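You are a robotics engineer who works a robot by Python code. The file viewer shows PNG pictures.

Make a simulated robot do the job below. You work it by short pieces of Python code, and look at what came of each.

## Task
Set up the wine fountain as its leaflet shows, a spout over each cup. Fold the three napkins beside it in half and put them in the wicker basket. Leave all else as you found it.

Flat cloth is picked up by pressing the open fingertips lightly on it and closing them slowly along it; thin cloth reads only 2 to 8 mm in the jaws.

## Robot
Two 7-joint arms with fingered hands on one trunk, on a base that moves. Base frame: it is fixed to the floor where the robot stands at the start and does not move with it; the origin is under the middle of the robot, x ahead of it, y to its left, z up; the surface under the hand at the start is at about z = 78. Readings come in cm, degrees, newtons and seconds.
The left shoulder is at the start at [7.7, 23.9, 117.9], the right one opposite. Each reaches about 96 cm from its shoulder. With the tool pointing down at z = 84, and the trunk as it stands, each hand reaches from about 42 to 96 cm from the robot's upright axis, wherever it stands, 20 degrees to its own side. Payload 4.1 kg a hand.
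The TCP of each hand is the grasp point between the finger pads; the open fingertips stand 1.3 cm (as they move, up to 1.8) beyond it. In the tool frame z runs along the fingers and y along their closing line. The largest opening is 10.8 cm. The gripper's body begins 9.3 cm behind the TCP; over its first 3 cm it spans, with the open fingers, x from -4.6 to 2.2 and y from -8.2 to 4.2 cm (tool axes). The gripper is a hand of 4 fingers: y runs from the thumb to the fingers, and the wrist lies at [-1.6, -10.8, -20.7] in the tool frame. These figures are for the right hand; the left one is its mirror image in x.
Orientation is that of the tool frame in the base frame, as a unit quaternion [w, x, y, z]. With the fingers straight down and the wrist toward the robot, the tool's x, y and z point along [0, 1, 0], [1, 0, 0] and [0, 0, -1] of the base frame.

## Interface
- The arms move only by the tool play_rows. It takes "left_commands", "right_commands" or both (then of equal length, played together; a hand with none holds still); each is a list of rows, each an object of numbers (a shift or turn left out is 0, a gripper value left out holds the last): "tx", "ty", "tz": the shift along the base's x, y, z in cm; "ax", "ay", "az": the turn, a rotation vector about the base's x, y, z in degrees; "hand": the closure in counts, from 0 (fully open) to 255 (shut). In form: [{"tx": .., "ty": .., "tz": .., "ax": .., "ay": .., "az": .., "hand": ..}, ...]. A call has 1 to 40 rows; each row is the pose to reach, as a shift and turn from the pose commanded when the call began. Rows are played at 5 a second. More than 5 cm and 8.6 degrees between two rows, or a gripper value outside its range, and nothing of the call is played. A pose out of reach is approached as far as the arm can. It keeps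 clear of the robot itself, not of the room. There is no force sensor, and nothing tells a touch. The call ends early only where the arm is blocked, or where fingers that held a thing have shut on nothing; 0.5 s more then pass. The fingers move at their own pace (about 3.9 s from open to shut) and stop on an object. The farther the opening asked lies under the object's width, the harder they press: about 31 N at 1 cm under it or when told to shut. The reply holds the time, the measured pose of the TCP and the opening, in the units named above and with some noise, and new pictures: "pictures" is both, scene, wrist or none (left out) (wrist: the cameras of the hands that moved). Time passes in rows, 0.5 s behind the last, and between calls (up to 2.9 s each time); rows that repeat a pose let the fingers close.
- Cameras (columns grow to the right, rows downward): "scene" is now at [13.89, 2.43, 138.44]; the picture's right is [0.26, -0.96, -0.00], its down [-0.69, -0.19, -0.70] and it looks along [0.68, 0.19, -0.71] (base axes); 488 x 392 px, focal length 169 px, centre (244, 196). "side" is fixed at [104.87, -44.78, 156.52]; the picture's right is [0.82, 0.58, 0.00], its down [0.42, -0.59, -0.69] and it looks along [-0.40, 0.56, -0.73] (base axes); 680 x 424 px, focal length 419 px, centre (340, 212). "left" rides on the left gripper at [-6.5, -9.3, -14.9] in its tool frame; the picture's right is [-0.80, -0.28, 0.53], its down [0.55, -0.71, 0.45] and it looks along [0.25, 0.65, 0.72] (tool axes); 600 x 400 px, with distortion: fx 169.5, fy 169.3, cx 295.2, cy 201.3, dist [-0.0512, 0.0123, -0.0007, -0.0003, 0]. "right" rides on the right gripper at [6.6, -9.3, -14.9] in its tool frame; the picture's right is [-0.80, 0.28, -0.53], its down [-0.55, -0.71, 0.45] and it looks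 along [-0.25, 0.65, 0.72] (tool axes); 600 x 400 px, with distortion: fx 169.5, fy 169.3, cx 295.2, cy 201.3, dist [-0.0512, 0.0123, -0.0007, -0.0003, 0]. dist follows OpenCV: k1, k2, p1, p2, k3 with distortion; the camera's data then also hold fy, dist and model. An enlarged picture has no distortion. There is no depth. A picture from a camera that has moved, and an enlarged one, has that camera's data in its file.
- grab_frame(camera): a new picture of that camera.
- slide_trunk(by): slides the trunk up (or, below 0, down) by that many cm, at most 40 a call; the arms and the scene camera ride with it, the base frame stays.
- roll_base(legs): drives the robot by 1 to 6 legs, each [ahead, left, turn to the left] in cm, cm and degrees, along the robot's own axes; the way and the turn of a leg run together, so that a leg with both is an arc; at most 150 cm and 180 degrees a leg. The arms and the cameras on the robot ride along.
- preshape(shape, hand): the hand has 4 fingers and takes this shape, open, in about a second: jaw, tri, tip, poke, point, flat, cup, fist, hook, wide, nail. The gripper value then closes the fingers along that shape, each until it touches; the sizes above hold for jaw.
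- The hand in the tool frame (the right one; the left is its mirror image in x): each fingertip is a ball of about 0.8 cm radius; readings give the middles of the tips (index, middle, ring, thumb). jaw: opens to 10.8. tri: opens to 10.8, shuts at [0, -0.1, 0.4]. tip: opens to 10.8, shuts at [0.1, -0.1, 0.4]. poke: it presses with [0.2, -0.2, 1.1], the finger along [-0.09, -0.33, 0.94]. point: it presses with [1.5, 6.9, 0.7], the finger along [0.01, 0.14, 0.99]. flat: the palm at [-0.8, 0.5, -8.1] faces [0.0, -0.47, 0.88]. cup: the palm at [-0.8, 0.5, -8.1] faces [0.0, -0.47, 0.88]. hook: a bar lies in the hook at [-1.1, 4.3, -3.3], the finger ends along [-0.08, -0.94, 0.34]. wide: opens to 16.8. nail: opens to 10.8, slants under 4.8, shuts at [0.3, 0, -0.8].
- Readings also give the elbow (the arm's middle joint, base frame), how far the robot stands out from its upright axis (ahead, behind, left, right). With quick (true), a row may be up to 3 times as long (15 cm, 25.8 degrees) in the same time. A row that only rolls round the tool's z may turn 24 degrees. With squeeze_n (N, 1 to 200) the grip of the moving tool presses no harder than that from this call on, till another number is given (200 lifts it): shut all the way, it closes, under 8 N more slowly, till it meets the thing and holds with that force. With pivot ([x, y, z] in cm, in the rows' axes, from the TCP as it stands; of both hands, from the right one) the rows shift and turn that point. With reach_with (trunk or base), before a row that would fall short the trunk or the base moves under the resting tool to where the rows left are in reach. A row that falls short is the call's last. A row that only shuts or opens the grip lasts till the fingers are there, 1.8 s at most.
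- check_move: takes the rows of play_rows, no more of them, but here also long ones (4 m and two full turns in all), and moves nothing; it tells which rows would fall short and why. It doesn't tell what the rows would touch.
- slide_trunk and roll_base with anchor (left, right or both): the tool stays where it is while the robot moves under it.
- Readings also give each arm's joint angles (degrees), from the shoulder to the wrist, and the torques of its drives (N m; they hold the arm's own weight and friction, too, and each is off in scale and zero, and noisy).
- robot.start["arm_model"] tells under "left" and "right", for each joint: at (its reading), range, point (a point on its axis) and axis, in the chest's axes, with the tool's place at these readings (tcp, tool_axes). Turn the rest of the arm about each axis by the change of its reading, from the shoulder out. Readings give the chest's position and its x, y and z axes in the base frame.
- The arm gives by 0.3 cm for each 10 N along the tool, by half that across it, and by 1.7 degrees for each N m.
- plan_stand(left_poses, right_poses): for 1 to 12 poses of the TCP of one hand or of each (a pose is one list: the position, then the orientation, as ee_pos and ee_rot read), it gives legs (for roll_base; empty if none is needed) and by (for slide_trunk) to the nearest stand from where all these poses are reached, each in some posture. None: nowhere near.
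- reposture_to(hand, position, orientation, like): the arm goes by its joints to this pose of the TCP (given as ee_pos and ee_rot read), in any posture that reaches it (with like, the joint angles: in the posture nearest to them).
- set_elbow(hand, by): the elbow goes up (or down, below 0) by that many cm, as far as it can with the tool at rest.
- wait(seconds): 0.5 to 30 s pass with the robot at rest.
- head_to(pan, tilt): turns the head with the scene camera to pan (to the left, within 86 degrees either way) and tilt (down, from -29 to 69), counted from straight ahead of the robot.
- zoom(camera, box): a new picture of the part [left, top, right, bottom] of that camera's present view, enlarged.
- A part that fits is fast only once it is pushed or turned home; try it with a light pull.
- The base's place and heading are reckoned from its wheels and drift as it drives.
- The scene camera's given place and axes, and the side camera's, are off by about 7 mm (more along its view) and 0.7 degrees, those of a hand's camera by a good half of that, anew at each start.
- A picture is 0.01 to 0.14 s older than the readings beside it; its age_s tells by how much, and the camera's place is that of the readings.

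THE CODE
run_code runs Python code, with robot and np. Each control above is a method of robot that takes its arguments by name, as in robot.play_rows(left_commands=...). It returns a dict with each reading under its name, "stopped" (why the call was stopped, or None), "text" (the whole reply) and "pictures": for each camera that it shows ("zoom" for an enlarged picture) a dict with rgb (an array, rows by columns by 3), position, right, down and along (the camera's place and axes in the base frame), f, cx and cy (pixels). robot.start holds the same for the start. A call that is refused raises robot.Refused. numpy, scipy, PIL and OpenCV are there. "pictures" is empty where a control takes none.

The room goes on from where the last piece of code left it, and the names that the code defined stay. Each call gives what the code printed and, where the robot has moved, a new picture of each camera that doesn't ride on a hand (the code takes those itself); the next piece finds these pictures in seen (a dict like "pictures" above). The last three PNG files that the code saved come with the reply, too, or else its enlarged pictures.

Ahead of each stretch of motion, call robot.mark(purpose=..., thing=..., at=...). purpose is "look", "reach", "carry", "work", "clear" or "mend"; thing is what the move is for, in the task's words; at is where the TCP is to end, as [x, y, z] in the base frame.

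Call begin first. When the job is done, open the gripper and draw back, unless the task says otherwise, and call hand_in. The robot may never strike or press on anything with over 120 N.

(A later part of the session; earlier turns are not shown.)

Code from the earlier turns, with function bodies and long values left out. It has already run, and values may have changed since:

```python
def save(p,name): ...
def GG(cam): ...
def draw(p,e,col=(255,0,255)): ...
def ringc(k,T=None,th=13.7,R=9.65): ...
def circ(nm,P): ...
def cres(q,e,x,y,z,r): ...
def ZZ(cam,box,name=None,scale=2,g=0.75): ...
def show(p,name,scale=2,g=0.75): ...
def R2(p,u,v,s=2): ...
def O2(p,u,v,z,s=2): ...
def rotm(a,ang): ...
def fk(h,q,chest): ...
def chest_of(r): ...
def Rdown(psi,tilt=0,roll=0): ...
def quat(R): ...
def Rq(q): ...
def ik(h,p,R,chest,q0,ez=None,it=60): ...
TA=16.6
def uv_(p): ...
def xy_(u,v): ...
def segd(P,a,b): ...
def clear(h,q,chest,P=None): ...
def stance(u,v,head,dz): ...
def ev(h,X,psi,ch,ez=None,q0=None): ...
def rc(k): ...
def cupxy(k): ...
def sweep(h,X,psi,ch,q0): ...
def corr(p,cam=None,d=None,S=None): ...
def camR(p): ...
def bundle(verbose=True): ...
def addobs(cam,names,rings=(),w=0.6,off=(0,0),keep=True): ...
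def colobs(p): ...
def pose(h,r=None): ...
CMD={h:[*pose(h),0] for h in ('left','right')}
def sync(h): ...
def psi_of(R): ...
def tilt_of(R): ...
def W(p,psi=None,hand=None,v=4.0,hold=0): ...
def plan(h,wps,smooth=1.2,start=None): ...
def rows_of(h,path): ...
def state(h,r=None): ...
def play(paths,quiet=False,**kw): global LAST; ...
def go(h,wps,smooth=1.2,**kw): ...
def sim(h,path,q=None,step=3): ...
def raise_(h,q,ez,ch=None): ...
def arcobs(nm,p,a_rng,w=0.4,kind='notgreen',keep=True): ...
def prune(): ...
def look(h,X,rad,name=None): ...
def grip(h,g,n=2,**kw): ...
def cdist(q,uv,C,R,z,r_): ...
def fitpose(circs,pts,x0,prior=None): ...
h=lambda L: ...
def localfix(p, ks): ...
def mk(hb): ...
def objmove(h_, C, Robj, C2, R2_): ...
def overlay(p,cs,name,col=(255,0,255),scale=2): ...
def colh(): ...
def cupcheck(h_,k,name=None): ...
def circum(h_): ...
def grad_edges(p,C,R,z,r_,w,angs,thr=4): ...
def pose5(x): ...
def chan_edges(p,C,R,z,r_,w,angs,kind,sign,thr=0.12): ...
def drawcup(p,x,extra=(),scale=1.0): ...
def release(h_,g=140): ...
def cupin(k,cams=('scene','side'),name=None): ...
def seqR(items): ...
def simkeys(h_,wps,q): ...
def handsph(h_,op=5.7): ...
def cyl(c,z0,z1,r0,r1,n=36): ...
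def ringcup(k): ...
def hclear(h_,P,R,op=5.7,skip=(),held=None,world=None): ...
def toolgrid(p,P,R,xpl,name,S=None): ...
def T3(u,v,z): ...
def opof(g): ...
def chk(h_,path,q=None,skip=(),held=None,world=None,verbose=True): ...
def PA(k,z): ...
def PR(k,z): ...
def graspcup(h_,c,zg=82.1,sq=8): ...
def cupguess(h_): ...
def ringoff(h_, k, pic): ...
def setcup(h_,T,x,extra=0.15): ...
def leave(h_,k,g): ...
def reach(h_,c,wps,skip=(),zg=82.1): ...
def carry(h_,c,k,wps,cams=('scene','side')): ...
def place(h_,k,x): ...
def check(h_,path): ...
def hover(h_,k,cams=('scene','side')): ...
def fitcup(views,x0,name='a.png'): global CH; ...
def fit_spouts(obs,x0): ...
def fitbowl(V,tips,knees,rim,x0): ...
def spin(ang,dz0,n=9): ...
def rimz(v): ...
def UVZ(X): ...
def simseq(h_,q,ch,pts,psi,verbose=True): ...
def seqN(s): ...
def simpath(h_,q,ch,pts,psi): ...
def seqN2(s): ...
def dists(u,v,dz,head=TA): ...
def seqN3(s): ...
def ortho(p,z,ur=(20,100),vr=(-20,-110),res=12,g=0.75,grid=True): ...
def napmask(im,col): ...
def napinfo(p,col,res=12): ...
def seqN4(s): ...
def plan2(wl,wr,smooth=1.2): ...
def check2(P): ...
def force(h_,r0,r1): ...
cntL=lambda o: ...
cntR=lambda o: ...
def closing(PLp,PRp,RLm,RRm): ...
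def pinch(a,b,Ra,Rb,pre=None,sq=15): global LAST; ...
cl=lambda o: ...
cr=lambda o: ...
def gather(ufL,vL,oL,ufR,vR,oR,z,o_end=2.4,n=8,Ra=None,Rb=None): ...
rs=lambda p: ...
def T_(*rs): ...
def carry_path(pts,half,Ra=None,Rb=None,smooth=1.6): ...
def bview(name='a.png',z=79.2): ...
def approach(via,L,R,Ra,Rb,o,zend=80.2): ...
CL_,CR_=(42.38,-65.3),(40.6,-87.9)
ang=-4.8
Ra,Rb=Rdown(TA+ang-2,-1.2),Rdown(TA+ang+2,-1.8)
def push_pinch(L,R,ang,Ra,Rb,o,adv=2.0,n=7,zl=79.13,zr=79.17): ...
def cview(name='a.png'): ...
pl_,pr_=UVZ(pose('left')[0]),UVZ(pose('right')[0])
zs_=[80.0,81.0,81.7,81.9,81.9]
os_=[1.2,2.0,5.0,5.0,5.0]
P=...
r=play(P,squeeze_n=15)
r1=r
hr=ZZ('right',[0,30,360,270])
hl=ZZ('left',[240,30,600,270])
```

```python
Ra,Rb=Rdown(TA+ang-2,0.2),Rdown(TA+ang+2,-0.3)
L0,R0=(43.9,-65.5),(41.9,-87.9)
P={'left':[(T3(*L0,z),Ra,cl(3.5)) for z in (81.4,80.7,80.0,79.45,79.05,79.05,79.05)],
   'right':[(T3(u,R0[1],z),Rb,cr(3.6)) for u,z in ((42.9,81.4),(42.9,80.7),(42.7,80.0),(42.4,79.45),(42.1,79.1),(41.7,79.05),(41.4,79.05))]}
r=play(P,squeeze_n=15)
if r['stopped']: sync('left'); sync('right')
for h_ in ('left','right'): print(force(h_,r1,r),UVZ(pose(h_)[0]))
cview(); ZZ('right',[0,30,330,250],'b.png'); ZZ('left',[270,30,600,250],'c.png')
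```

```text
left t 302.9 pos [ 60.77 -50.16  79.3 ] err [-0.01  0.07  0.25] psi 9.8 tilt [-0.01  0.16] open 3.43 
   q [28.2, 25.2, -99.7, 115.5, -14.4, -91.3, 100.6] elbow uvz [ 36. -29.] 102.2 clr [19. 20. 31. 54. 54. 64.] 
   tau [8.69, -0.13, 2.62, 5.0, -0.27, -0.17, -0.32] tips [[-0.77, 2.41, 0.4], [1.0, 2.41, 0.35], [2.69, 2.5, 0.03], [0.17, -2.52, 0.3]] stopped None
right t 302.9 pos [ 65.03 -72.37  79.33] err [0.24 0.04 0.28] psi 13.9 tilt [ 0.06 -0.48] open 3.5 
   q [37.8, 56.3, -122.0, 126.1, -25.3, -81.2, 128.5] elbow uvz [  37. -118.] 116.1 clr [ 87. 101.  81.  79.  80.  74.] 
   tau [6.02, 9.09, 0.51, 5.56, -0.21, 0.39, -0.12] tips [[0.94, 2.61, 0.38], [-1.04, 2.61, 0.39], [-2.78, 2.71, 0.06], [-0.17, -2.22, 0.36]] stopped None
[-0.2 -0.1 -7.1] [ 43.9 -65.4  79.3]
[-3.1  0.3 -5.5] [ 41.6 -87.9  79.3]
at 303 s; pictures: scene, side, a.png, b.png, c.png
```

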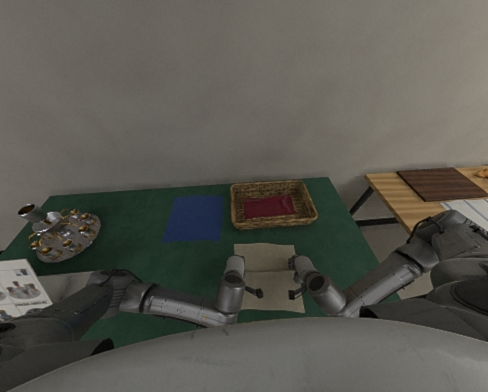

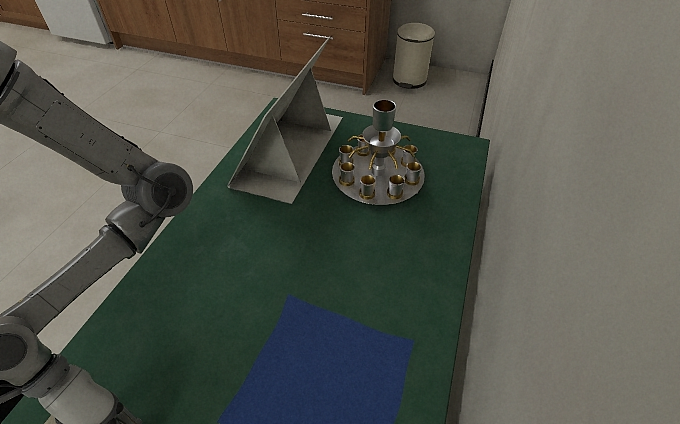

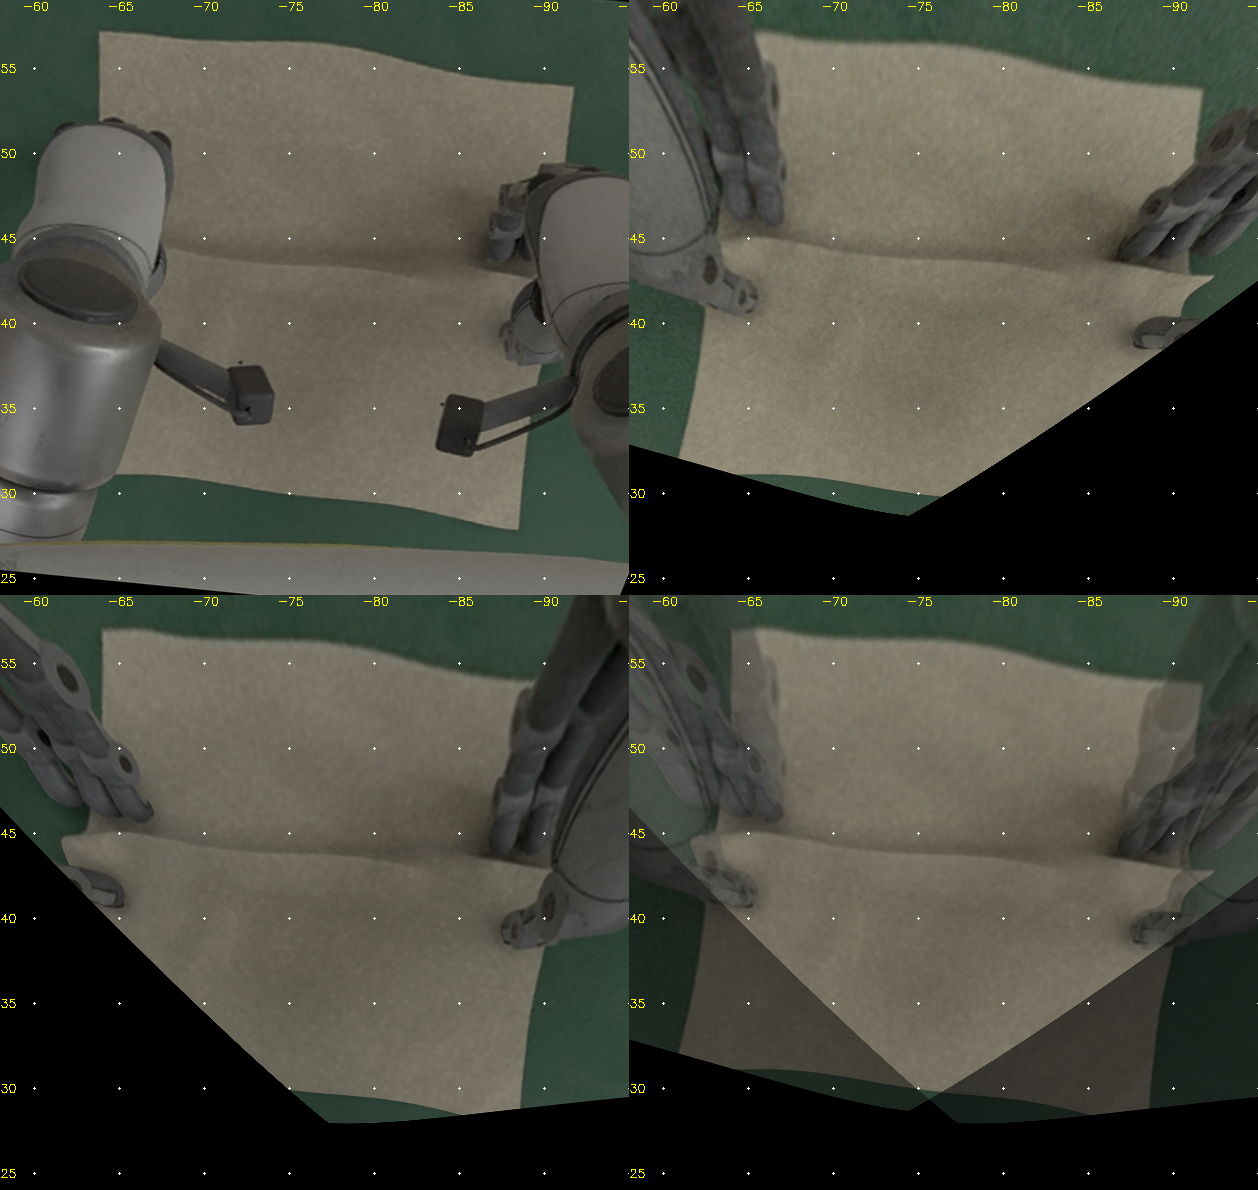

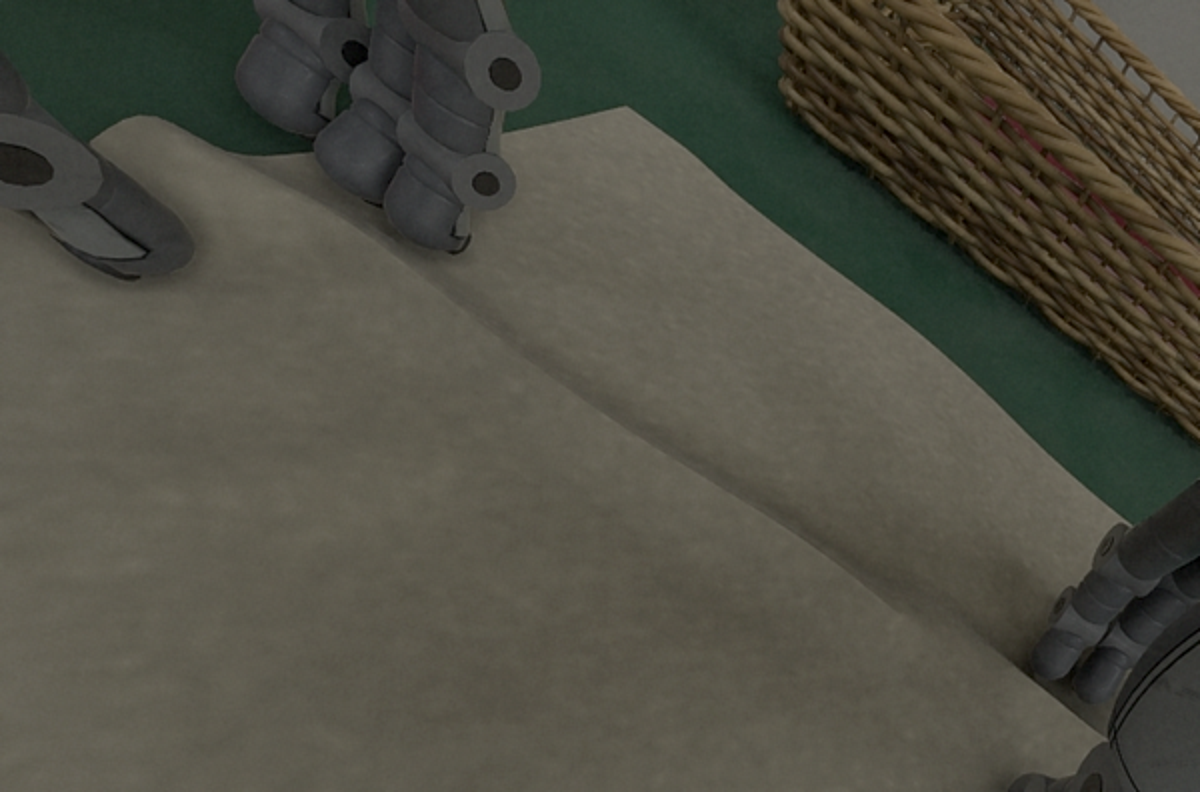

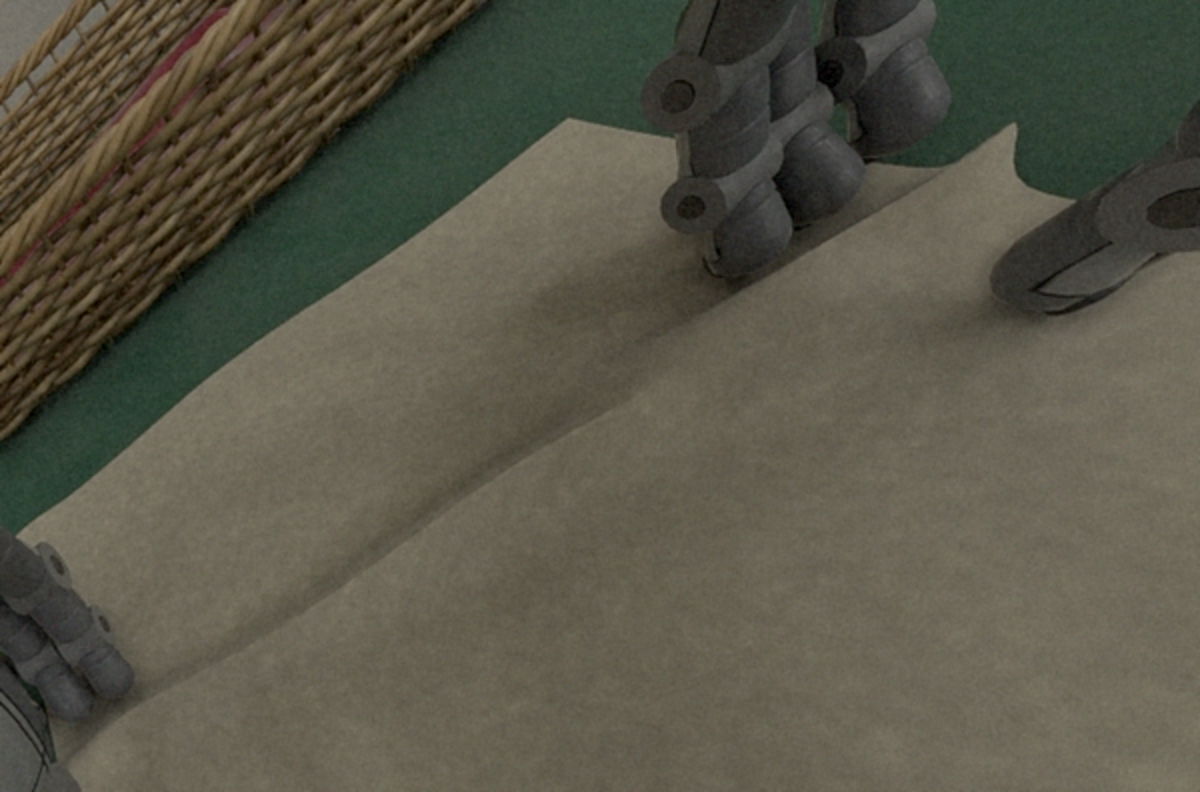

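```python
n=4; P={'left':[],'right':[]}
for i in range(1,n+1):
    s=i/n
    P['left'].append((T3(43.9+0.75*s,-65.5-0.06*s,79.05),Ra,cl(3.5-1.7*s)))
    P['right'].append((T3(41.5+0.65*s,-87.9-0.05*s,79.05),Rb,cr(3.6-1.8*s)))
r=play(P,squeeze_n=15)
if r['stopped']: sync('left'); sync('right')
for h_ in ('left','right'): print(force(h_,r1,r),UVZ(pose(h_)[0]))
cview(); ZZ('right',[0,40,165,150],'b.png'); ZZ('left',[435,40,600,150],'c.png')
```

```text
left t 304.2 pos [ 61.44 -50.01  79.19] err [-0.08  0.06  0.14] psi 9.8 tilt [0.06 0.25] open 1.52 
   q [28.6, 25.3, -99.0, 115.0, -13.5, -90.5, 100.2] elbow uvz [ 36. -29.] 102.3 clr [19. 20. 31. 54. 54. 64.] 
   tau [10.1, 0.54, 4.26, 5.93, -0.9, -0.44, -0.35] tips [[-0.84, 1.18, 0.34], [1.04, 1.12, 0.2], [2.68, 1.27, 0.05], [-0.25, -0.29, -0.05]] stopped None
right t 304.2 pos [ 65.55 -72.19  79.29] err [0.03 0.05 0.24] psi 13.8 tilt [-0.05 -0.25] open 1.91 
   q [38.2, 56.4, -121.4, 125.9, -24.3, -80.4, 128.2] elbow uvz [  37. -118.] 116.3 clr [ 87. 101.  81.  79.  80.  74.] 
   tau [8.13, 9.43, 2.4, 4.25, -1.12, -0.32, 0.04] tips [[0.86, 1.71, 0.34], [-0.99, 1.78, 0.47], [-2.68, 1.62, -0.02], [-0.05, -1.44, 0.38]] stopped None
[ 1.   0.9 -3.7] [ 44.6 -65.5  79.2]
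[ 1.5  0.3 -3.9] [ 42.2 -87.9  79.3]
at 304 s; pictures: scene, side, a.png, b.png, c.png
```

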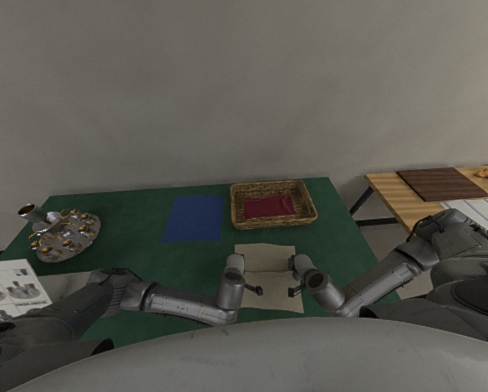

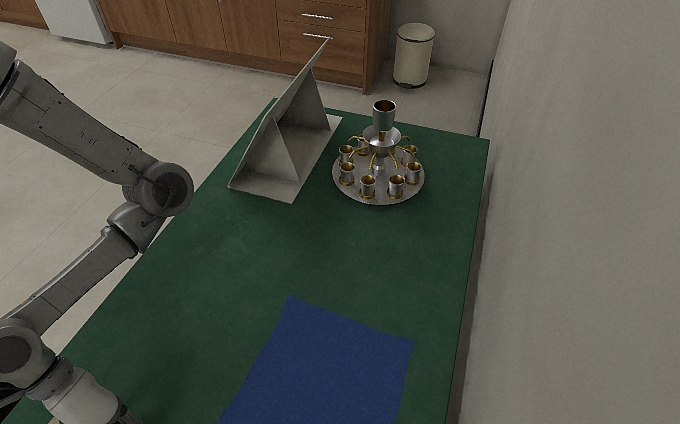

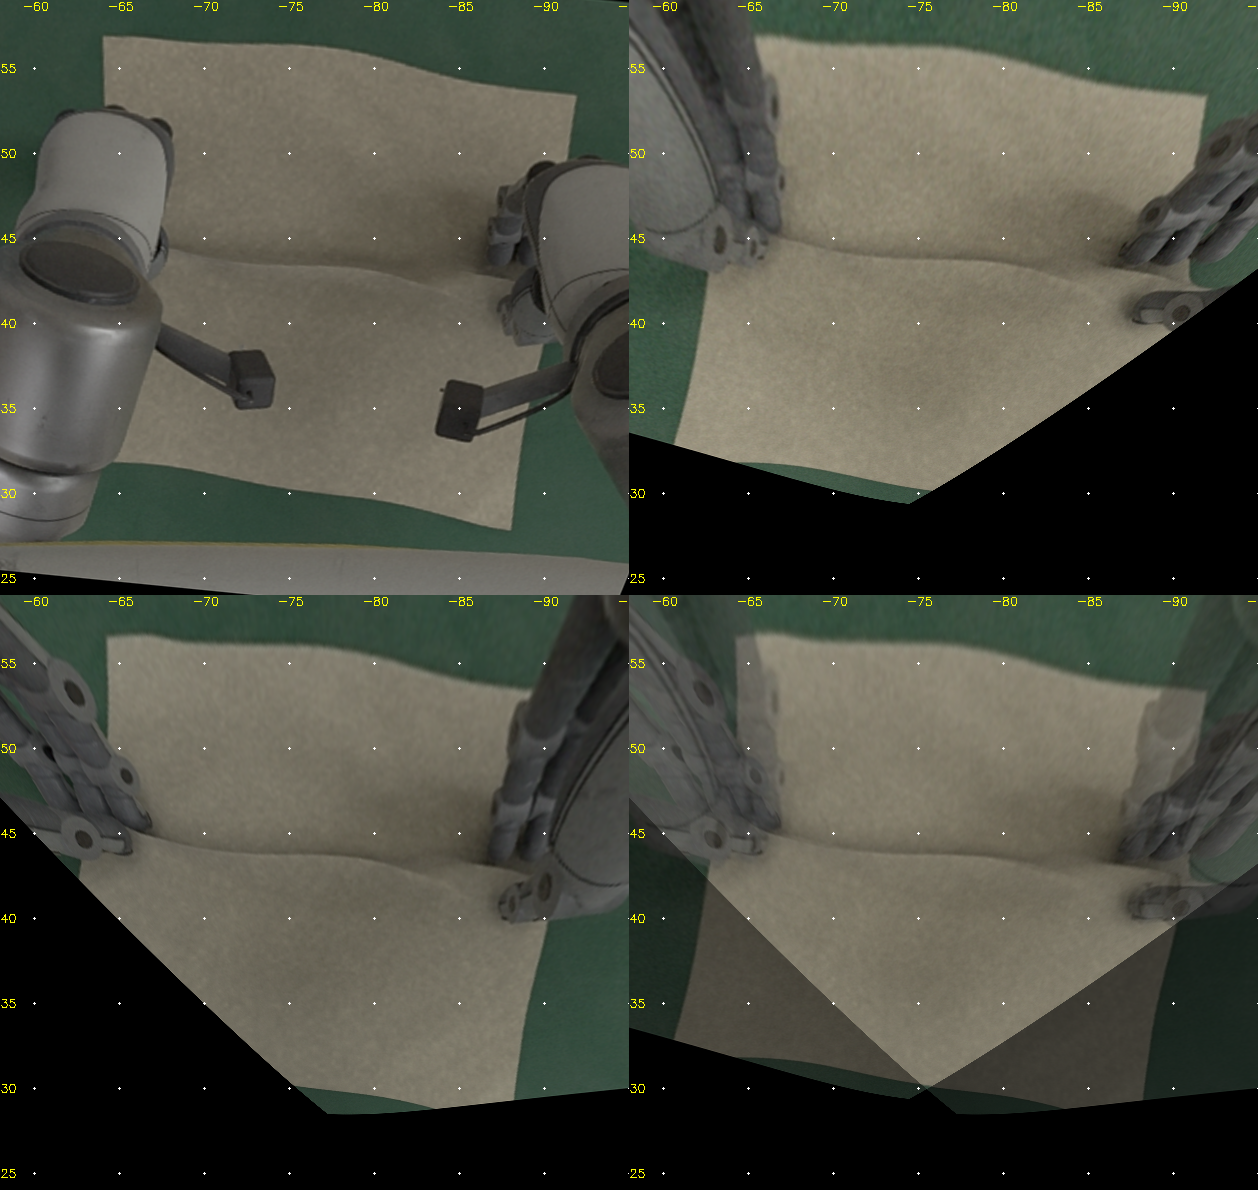

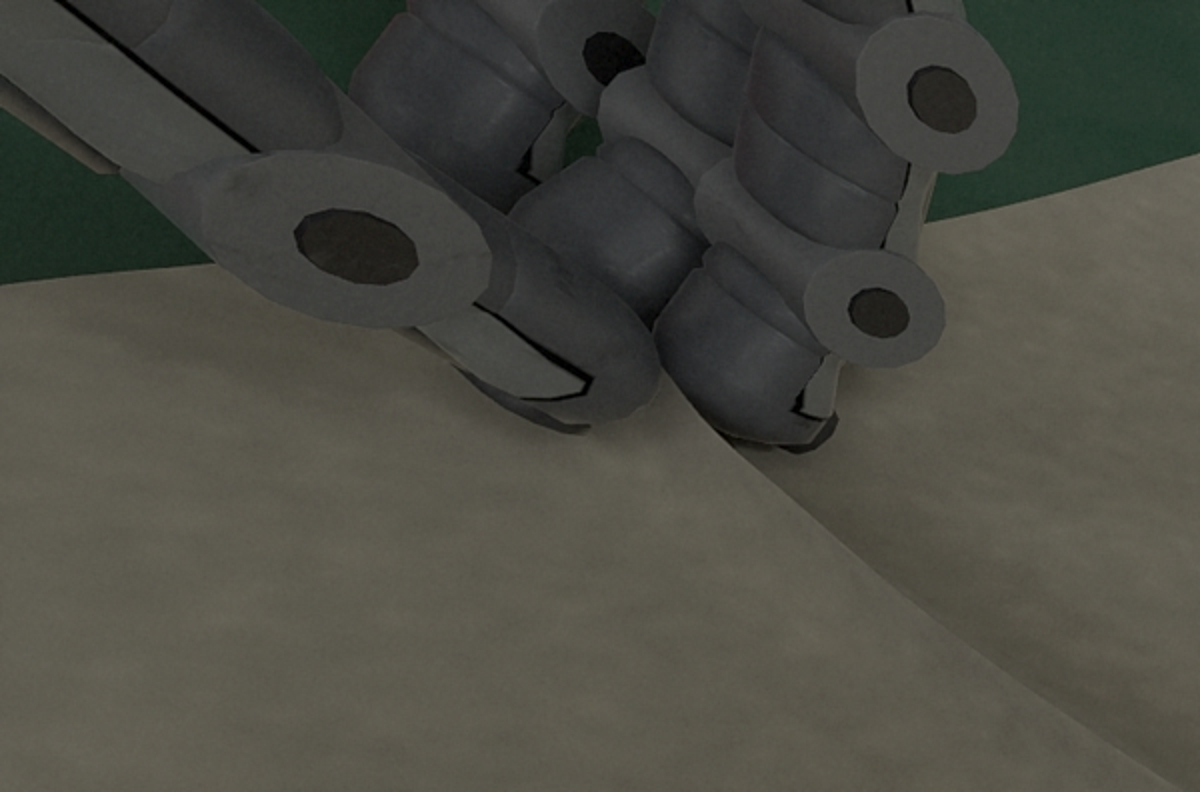

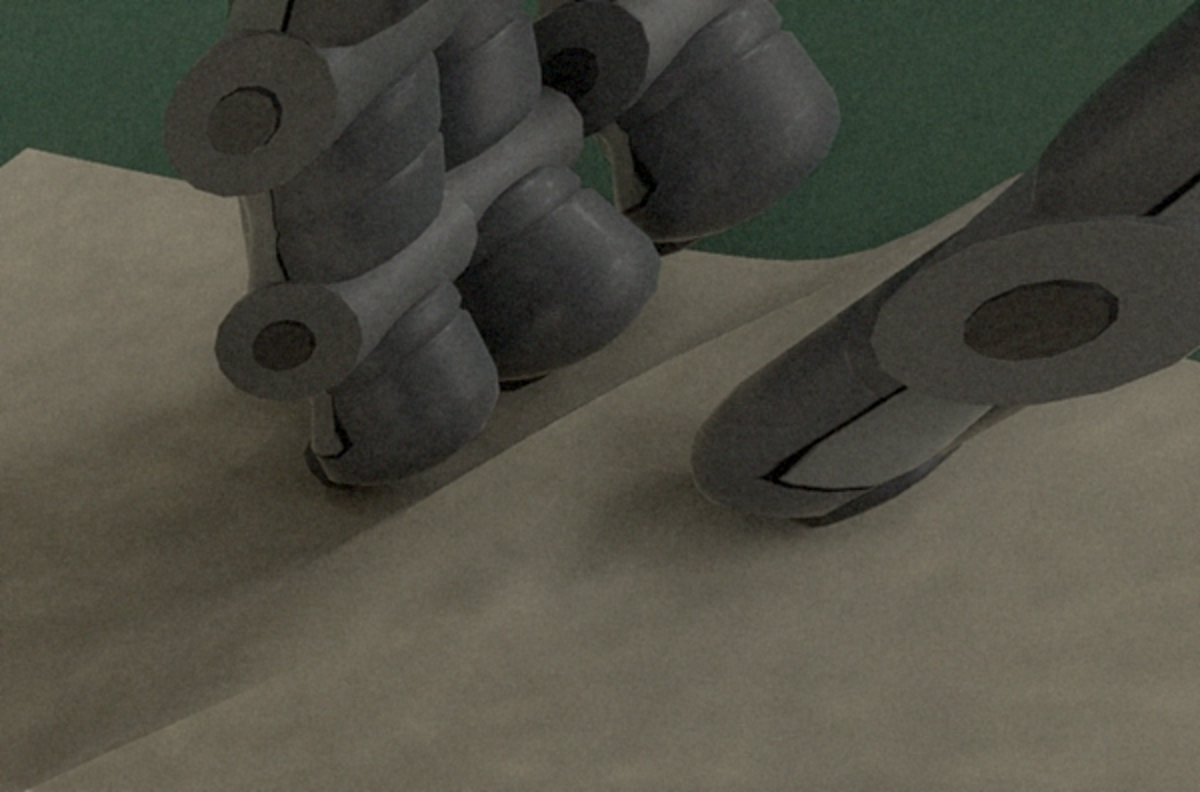

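```python
Ra,Rb=Rdown(TA+ang-2,-1.2),Rdown(TA+ang+2,-1.8)
dd=np.array([np.cos(np.radians(ang)),np.sin(np.radians(ang))])
FL,FR=np.array([47.7,-65.8]),np.array([44.6,-88.1]); oL,oR=5.7,6.4
tcp=lambda F,o:F-dd*(o+1.6)/2
pl_,pr_=UVZ(pose('left')[0])[:2],UVZ(pose('right')[0])[:2]
zs_=[79.9,80.8,81.3,81.4,81.4,81.4,81.3,81.0,80.6,80.2]; P={'left':[],'right':[]}
for i,z in enumerate(zs_):
    s=min(1,(i+1)/8)
    P['left'].append((T3(*(pl_+(tcp(FL,oL)-pl_)*s),z),Ra,cl(2.2 if i==0 else oL)))
    P['right'].append((T3(*(pr_+(tcp(FR,oR)-pr_)*s),z),Rb,cr(2.4 if i==0 else oR)))
r=play(P,squeeze_n=15); r1=r
def gather2(FL,oL,FR,oR,Ra,Rb,z0=79.15,z1=78.95,o_end=2.3,n=9):
    P={'left':[],'right':[]}
    for h_,F,o0,c,R in (('left',FL,oL,cl,Ra),('right',FR,oR,cr,Rb)):
        P[h_]=[(T3(*tcp(F,o0),z),R,c(o0)) for z in (79.6,z0,z0-0.01)]
        for i in range(1,n+1):
            o=o0+(o_end-o0)*i/n; P[h_].append((T3(*tcp(F,o),z0+(z1-z0)*i/n),R,c(o)))
    return P
if not r['stopped']:
    r=play(gather2(FL,oL,FR,oR,Ra,Rb),squeeze_n=15)
if r['stopped']: sync('left'); sync('right')
for h_ in ('left','right'): print(force(h_,r1,r),UVZ(pose(h_)[0]))
cview(); ZZ('right',[0,40,165,150],'b.png'); ZZ('left',[435,40,600,150],'c.png')
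```

```text
left t 306.6 pos [ 60.9  -50.11  80.21] err [-0.04  0.07  0.01] psi 9.8 tilt [ 0.42 -1.1 ] open 5.58 
   q [28.4, 25.3, -100.0, 116.7, -15.5, -92.8, 100.4] elbow uvz [ 36. -29.] 102.2 clr [19. 20. 31. 54. 54. 64.] 
   tau [10.11, -1.12, 4.78, 7.07, -1.47, -0.22, -0.23] tips [[-0.76, 3.6, 0.4], [1.09, 3.65, 0.42], [2.71, 3.75, -0.02], [0.2, -3.57, 0.29]] stopped None
right t 306.6 pos [ 64.07 -72.48  80.24] err [0.08 0.02 0.04] psi 13.8 tilt [ 0.28 -1.68] open 6.11 
   q [36.5, 56.4, -122.4, 127.8, -27.6, -84.2, 128.0] elbow uvz [  36. -118.] 115.6 clr [ 87. 101.  81.  79.  80.  74.] 
   tau [7.38, 9.53, 2.7, 6.12, -1.45, -0.57, -0.02] tips [[0.87, 3.94, 0.39], [-1.04, 3.88, 0.47], [-2.67, 3.95, 0.03], [-0.4, -3.88, 0.34]] stopped None
left t 309.5 pos [ 62.5  -49.73  79.11] err [-0.1   0.1   0.16] psi 9.8 tilt [ 0.36 -1.35] open 2.01 
   q [29.0, 25.3, -98.8, 113.6, -14.6, -89.4, 100.4] elbow uvz [ 37. -29.] 102.5 clr [19. 20. 31. 53. 54. 64.] 
   tau [9.62, -1.0, 3.62, 6.18, -0.57, 0.03, -0.29] tips [[-0.72, 1.3, 0.21], [0.98, 1.68, 0.29], [2.61, 1.52, 0.03], [-0.19, -0.26, -0.13]] stopped None
right t 309.5 pos [ 65.74 -72.1   79.29] err [-0.26 -0.01  0.34] psi 13.8 tilt [ 0.12 -0.97] open 4.03 
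   q [38.2, 56.2, -121.4, 125.4, -24.8, -80.5, 128.4] elbow uvz [  37. -118.] 116.2 clr [ 87. 101.  81.  79.  80.  74.] 
   tau [10.8, 9.53, 3.99, 2.73, -0.97, -0.84, -0.02] tips [[0.91, 1.35, 0.23], [-0.98, 1.83, 0.39], [-2.72, 1.73, 0.05], [-0.39, -3.93, 0.18]] stopped None
[-0.1 -1.  -5. ] [ 45.7 -65.5  79.1]
[  8.5   0.8 -10.2] [ 42.4 -87.9  79.3]
at 311 s; pictures: scene, side, a.png, b.png, c.png
```

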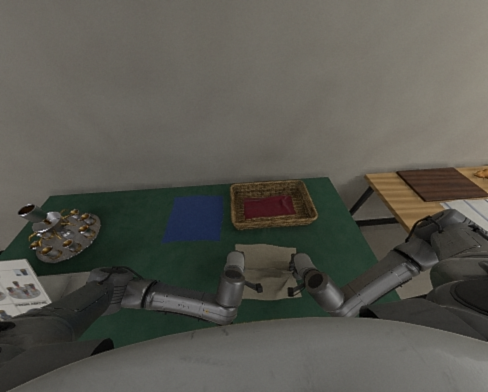

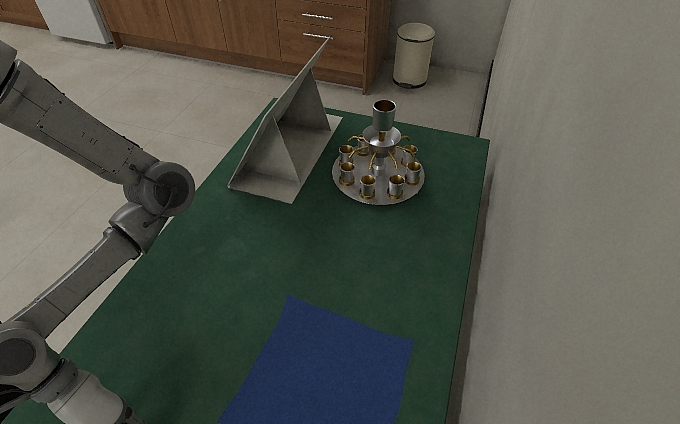

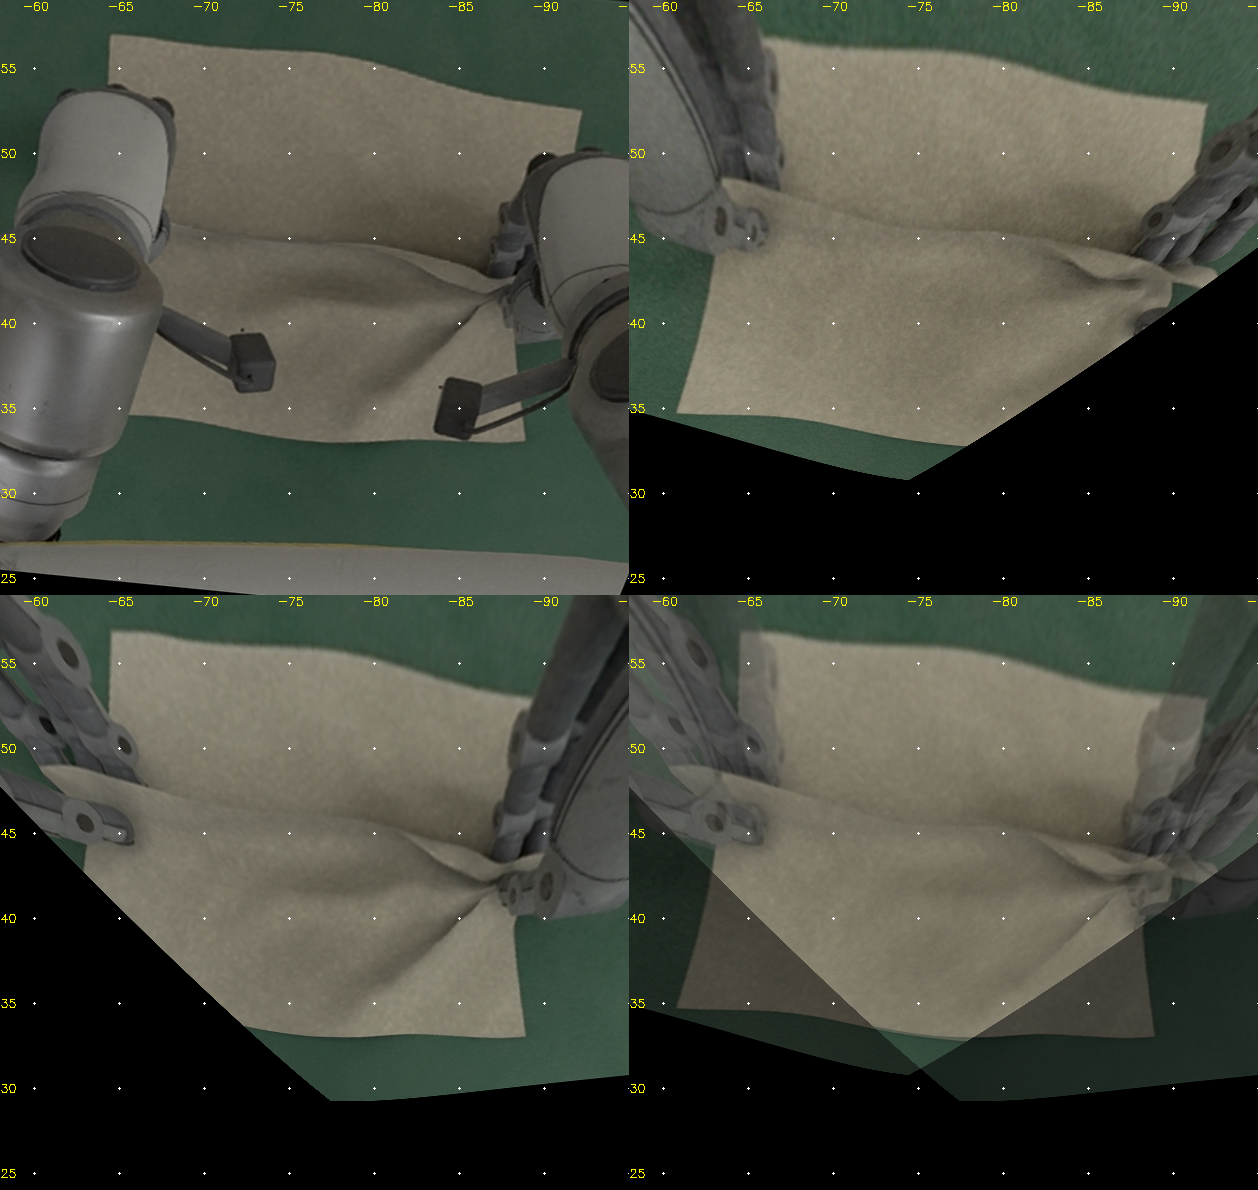

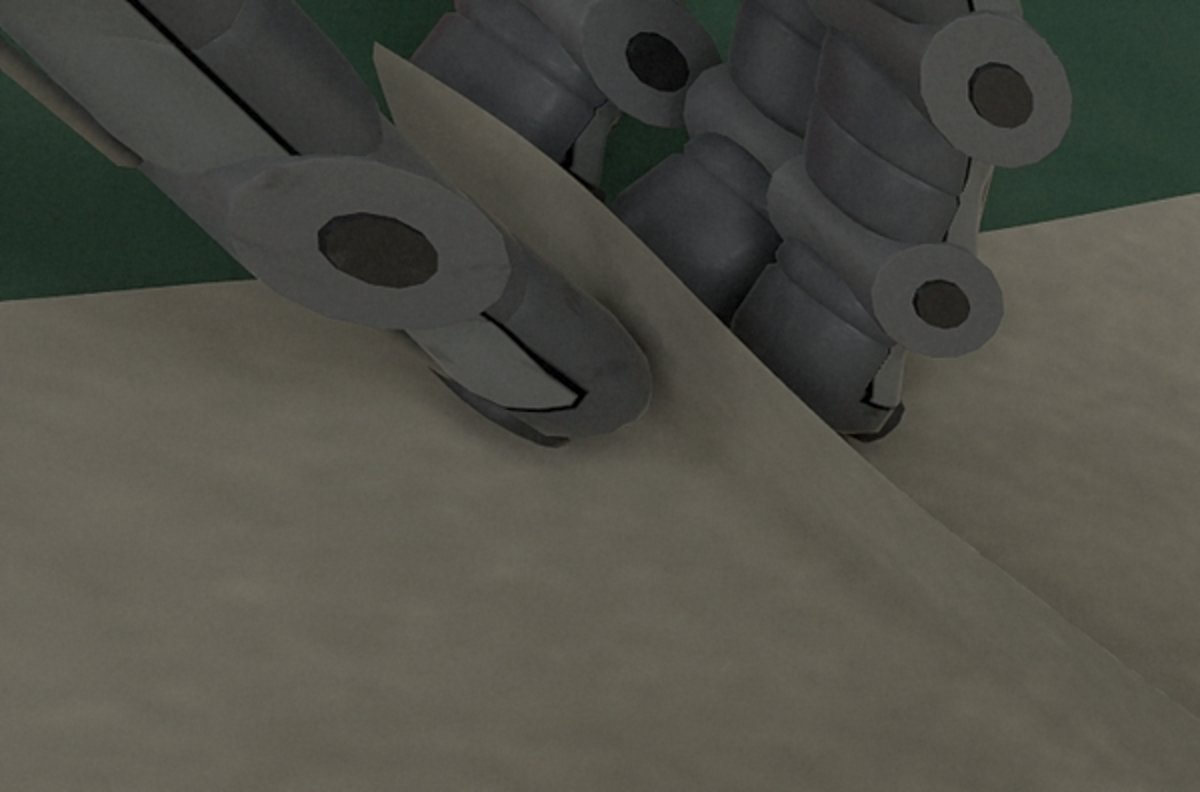

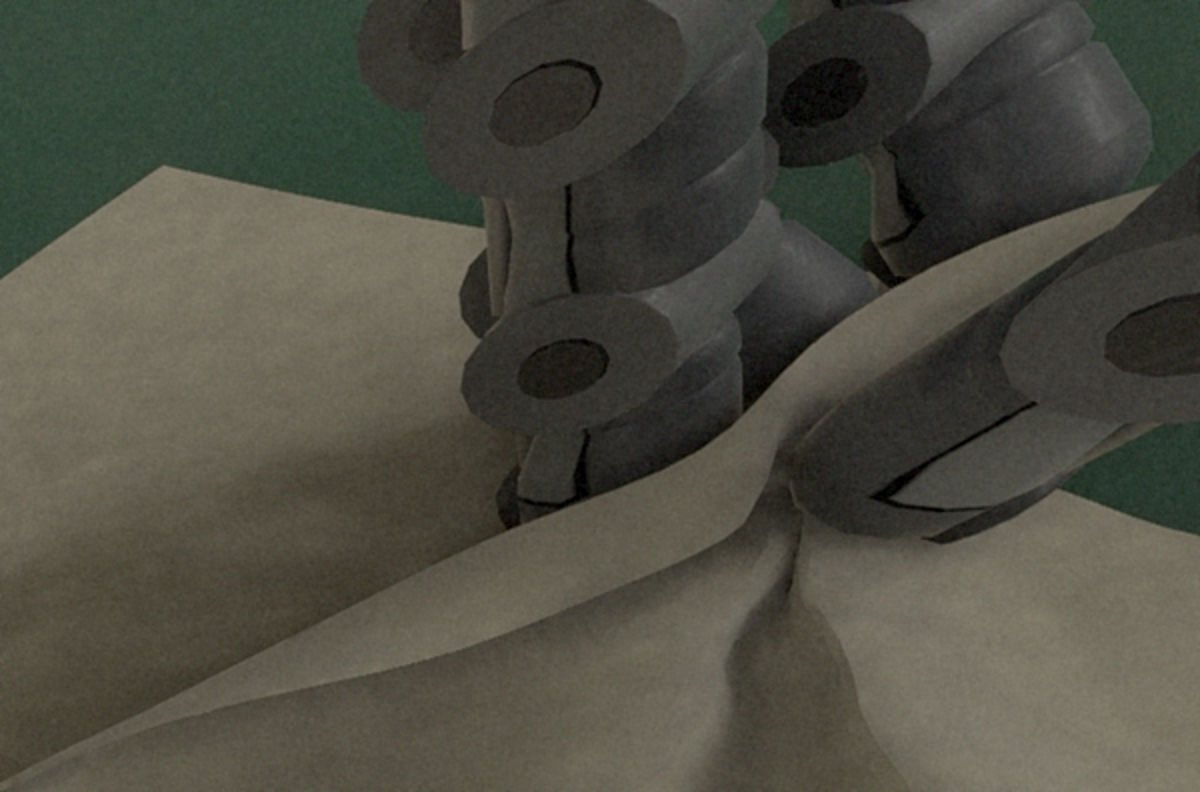

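```python
a=CMD['left'][0].copy(); b=CMD['right'][0].copy(); a[2]=79.0; b[2]=79.05
r=pinch(a,b,Ra,Rb,sq=6)
cview(); ZZ('right',[0,40,165,150],'b.png'); ZZ('left',[435,40,600,150],'c.png')
```

```text
left t 312.3 pos [ 62.67 -49.71  79.19] err [0.07 0.12 0.19] psi 9.8 tilt [ 0.36 -1.35] open 1.45 
   q [29.0, 25.3, -98.7, 113.7, -14.6, -89.6, 100.3] elbow uvz [ 37. -29.] 102.5 clr [19. 20. 31. 54. 54. 64.] 
   tau [8.64, -0.39, 2.65, 5.9, -0.36, -0.26, -0.33] tips [[-0.84, 1.1, 0.33], [1.01, 1.58, 0.36], [2.67, 1.24, 0.0], [-0.29, -0.72, 0.14]] stopped None
right t 312.3 pos [ 66.28 -71.99  79.39] err [0.28 0.1  0.34] psi 13.9 tilt [ 0.42 -2.07] open 0.13 
   q [38.1, 56.1, -121.3, 125.1, -25.7, -81.1, 128.5] elbow uvz [  37. -117.] 116.1 clr [ 87. 101.  81.  79.  80.  74.] 
   tau [4.4, 8.49, -0.4, 4.63, 0.15, 0.48, -0.02] tips [[0.83, -0.33, 0.15], [-0.99, 0.13, 0.4], [-2.73, -0.05, 0.1], [-0.03, -1.68, 0.3]] stopped None
at 312 s; pictures: scene, side, a.png, b.png, c.png
```

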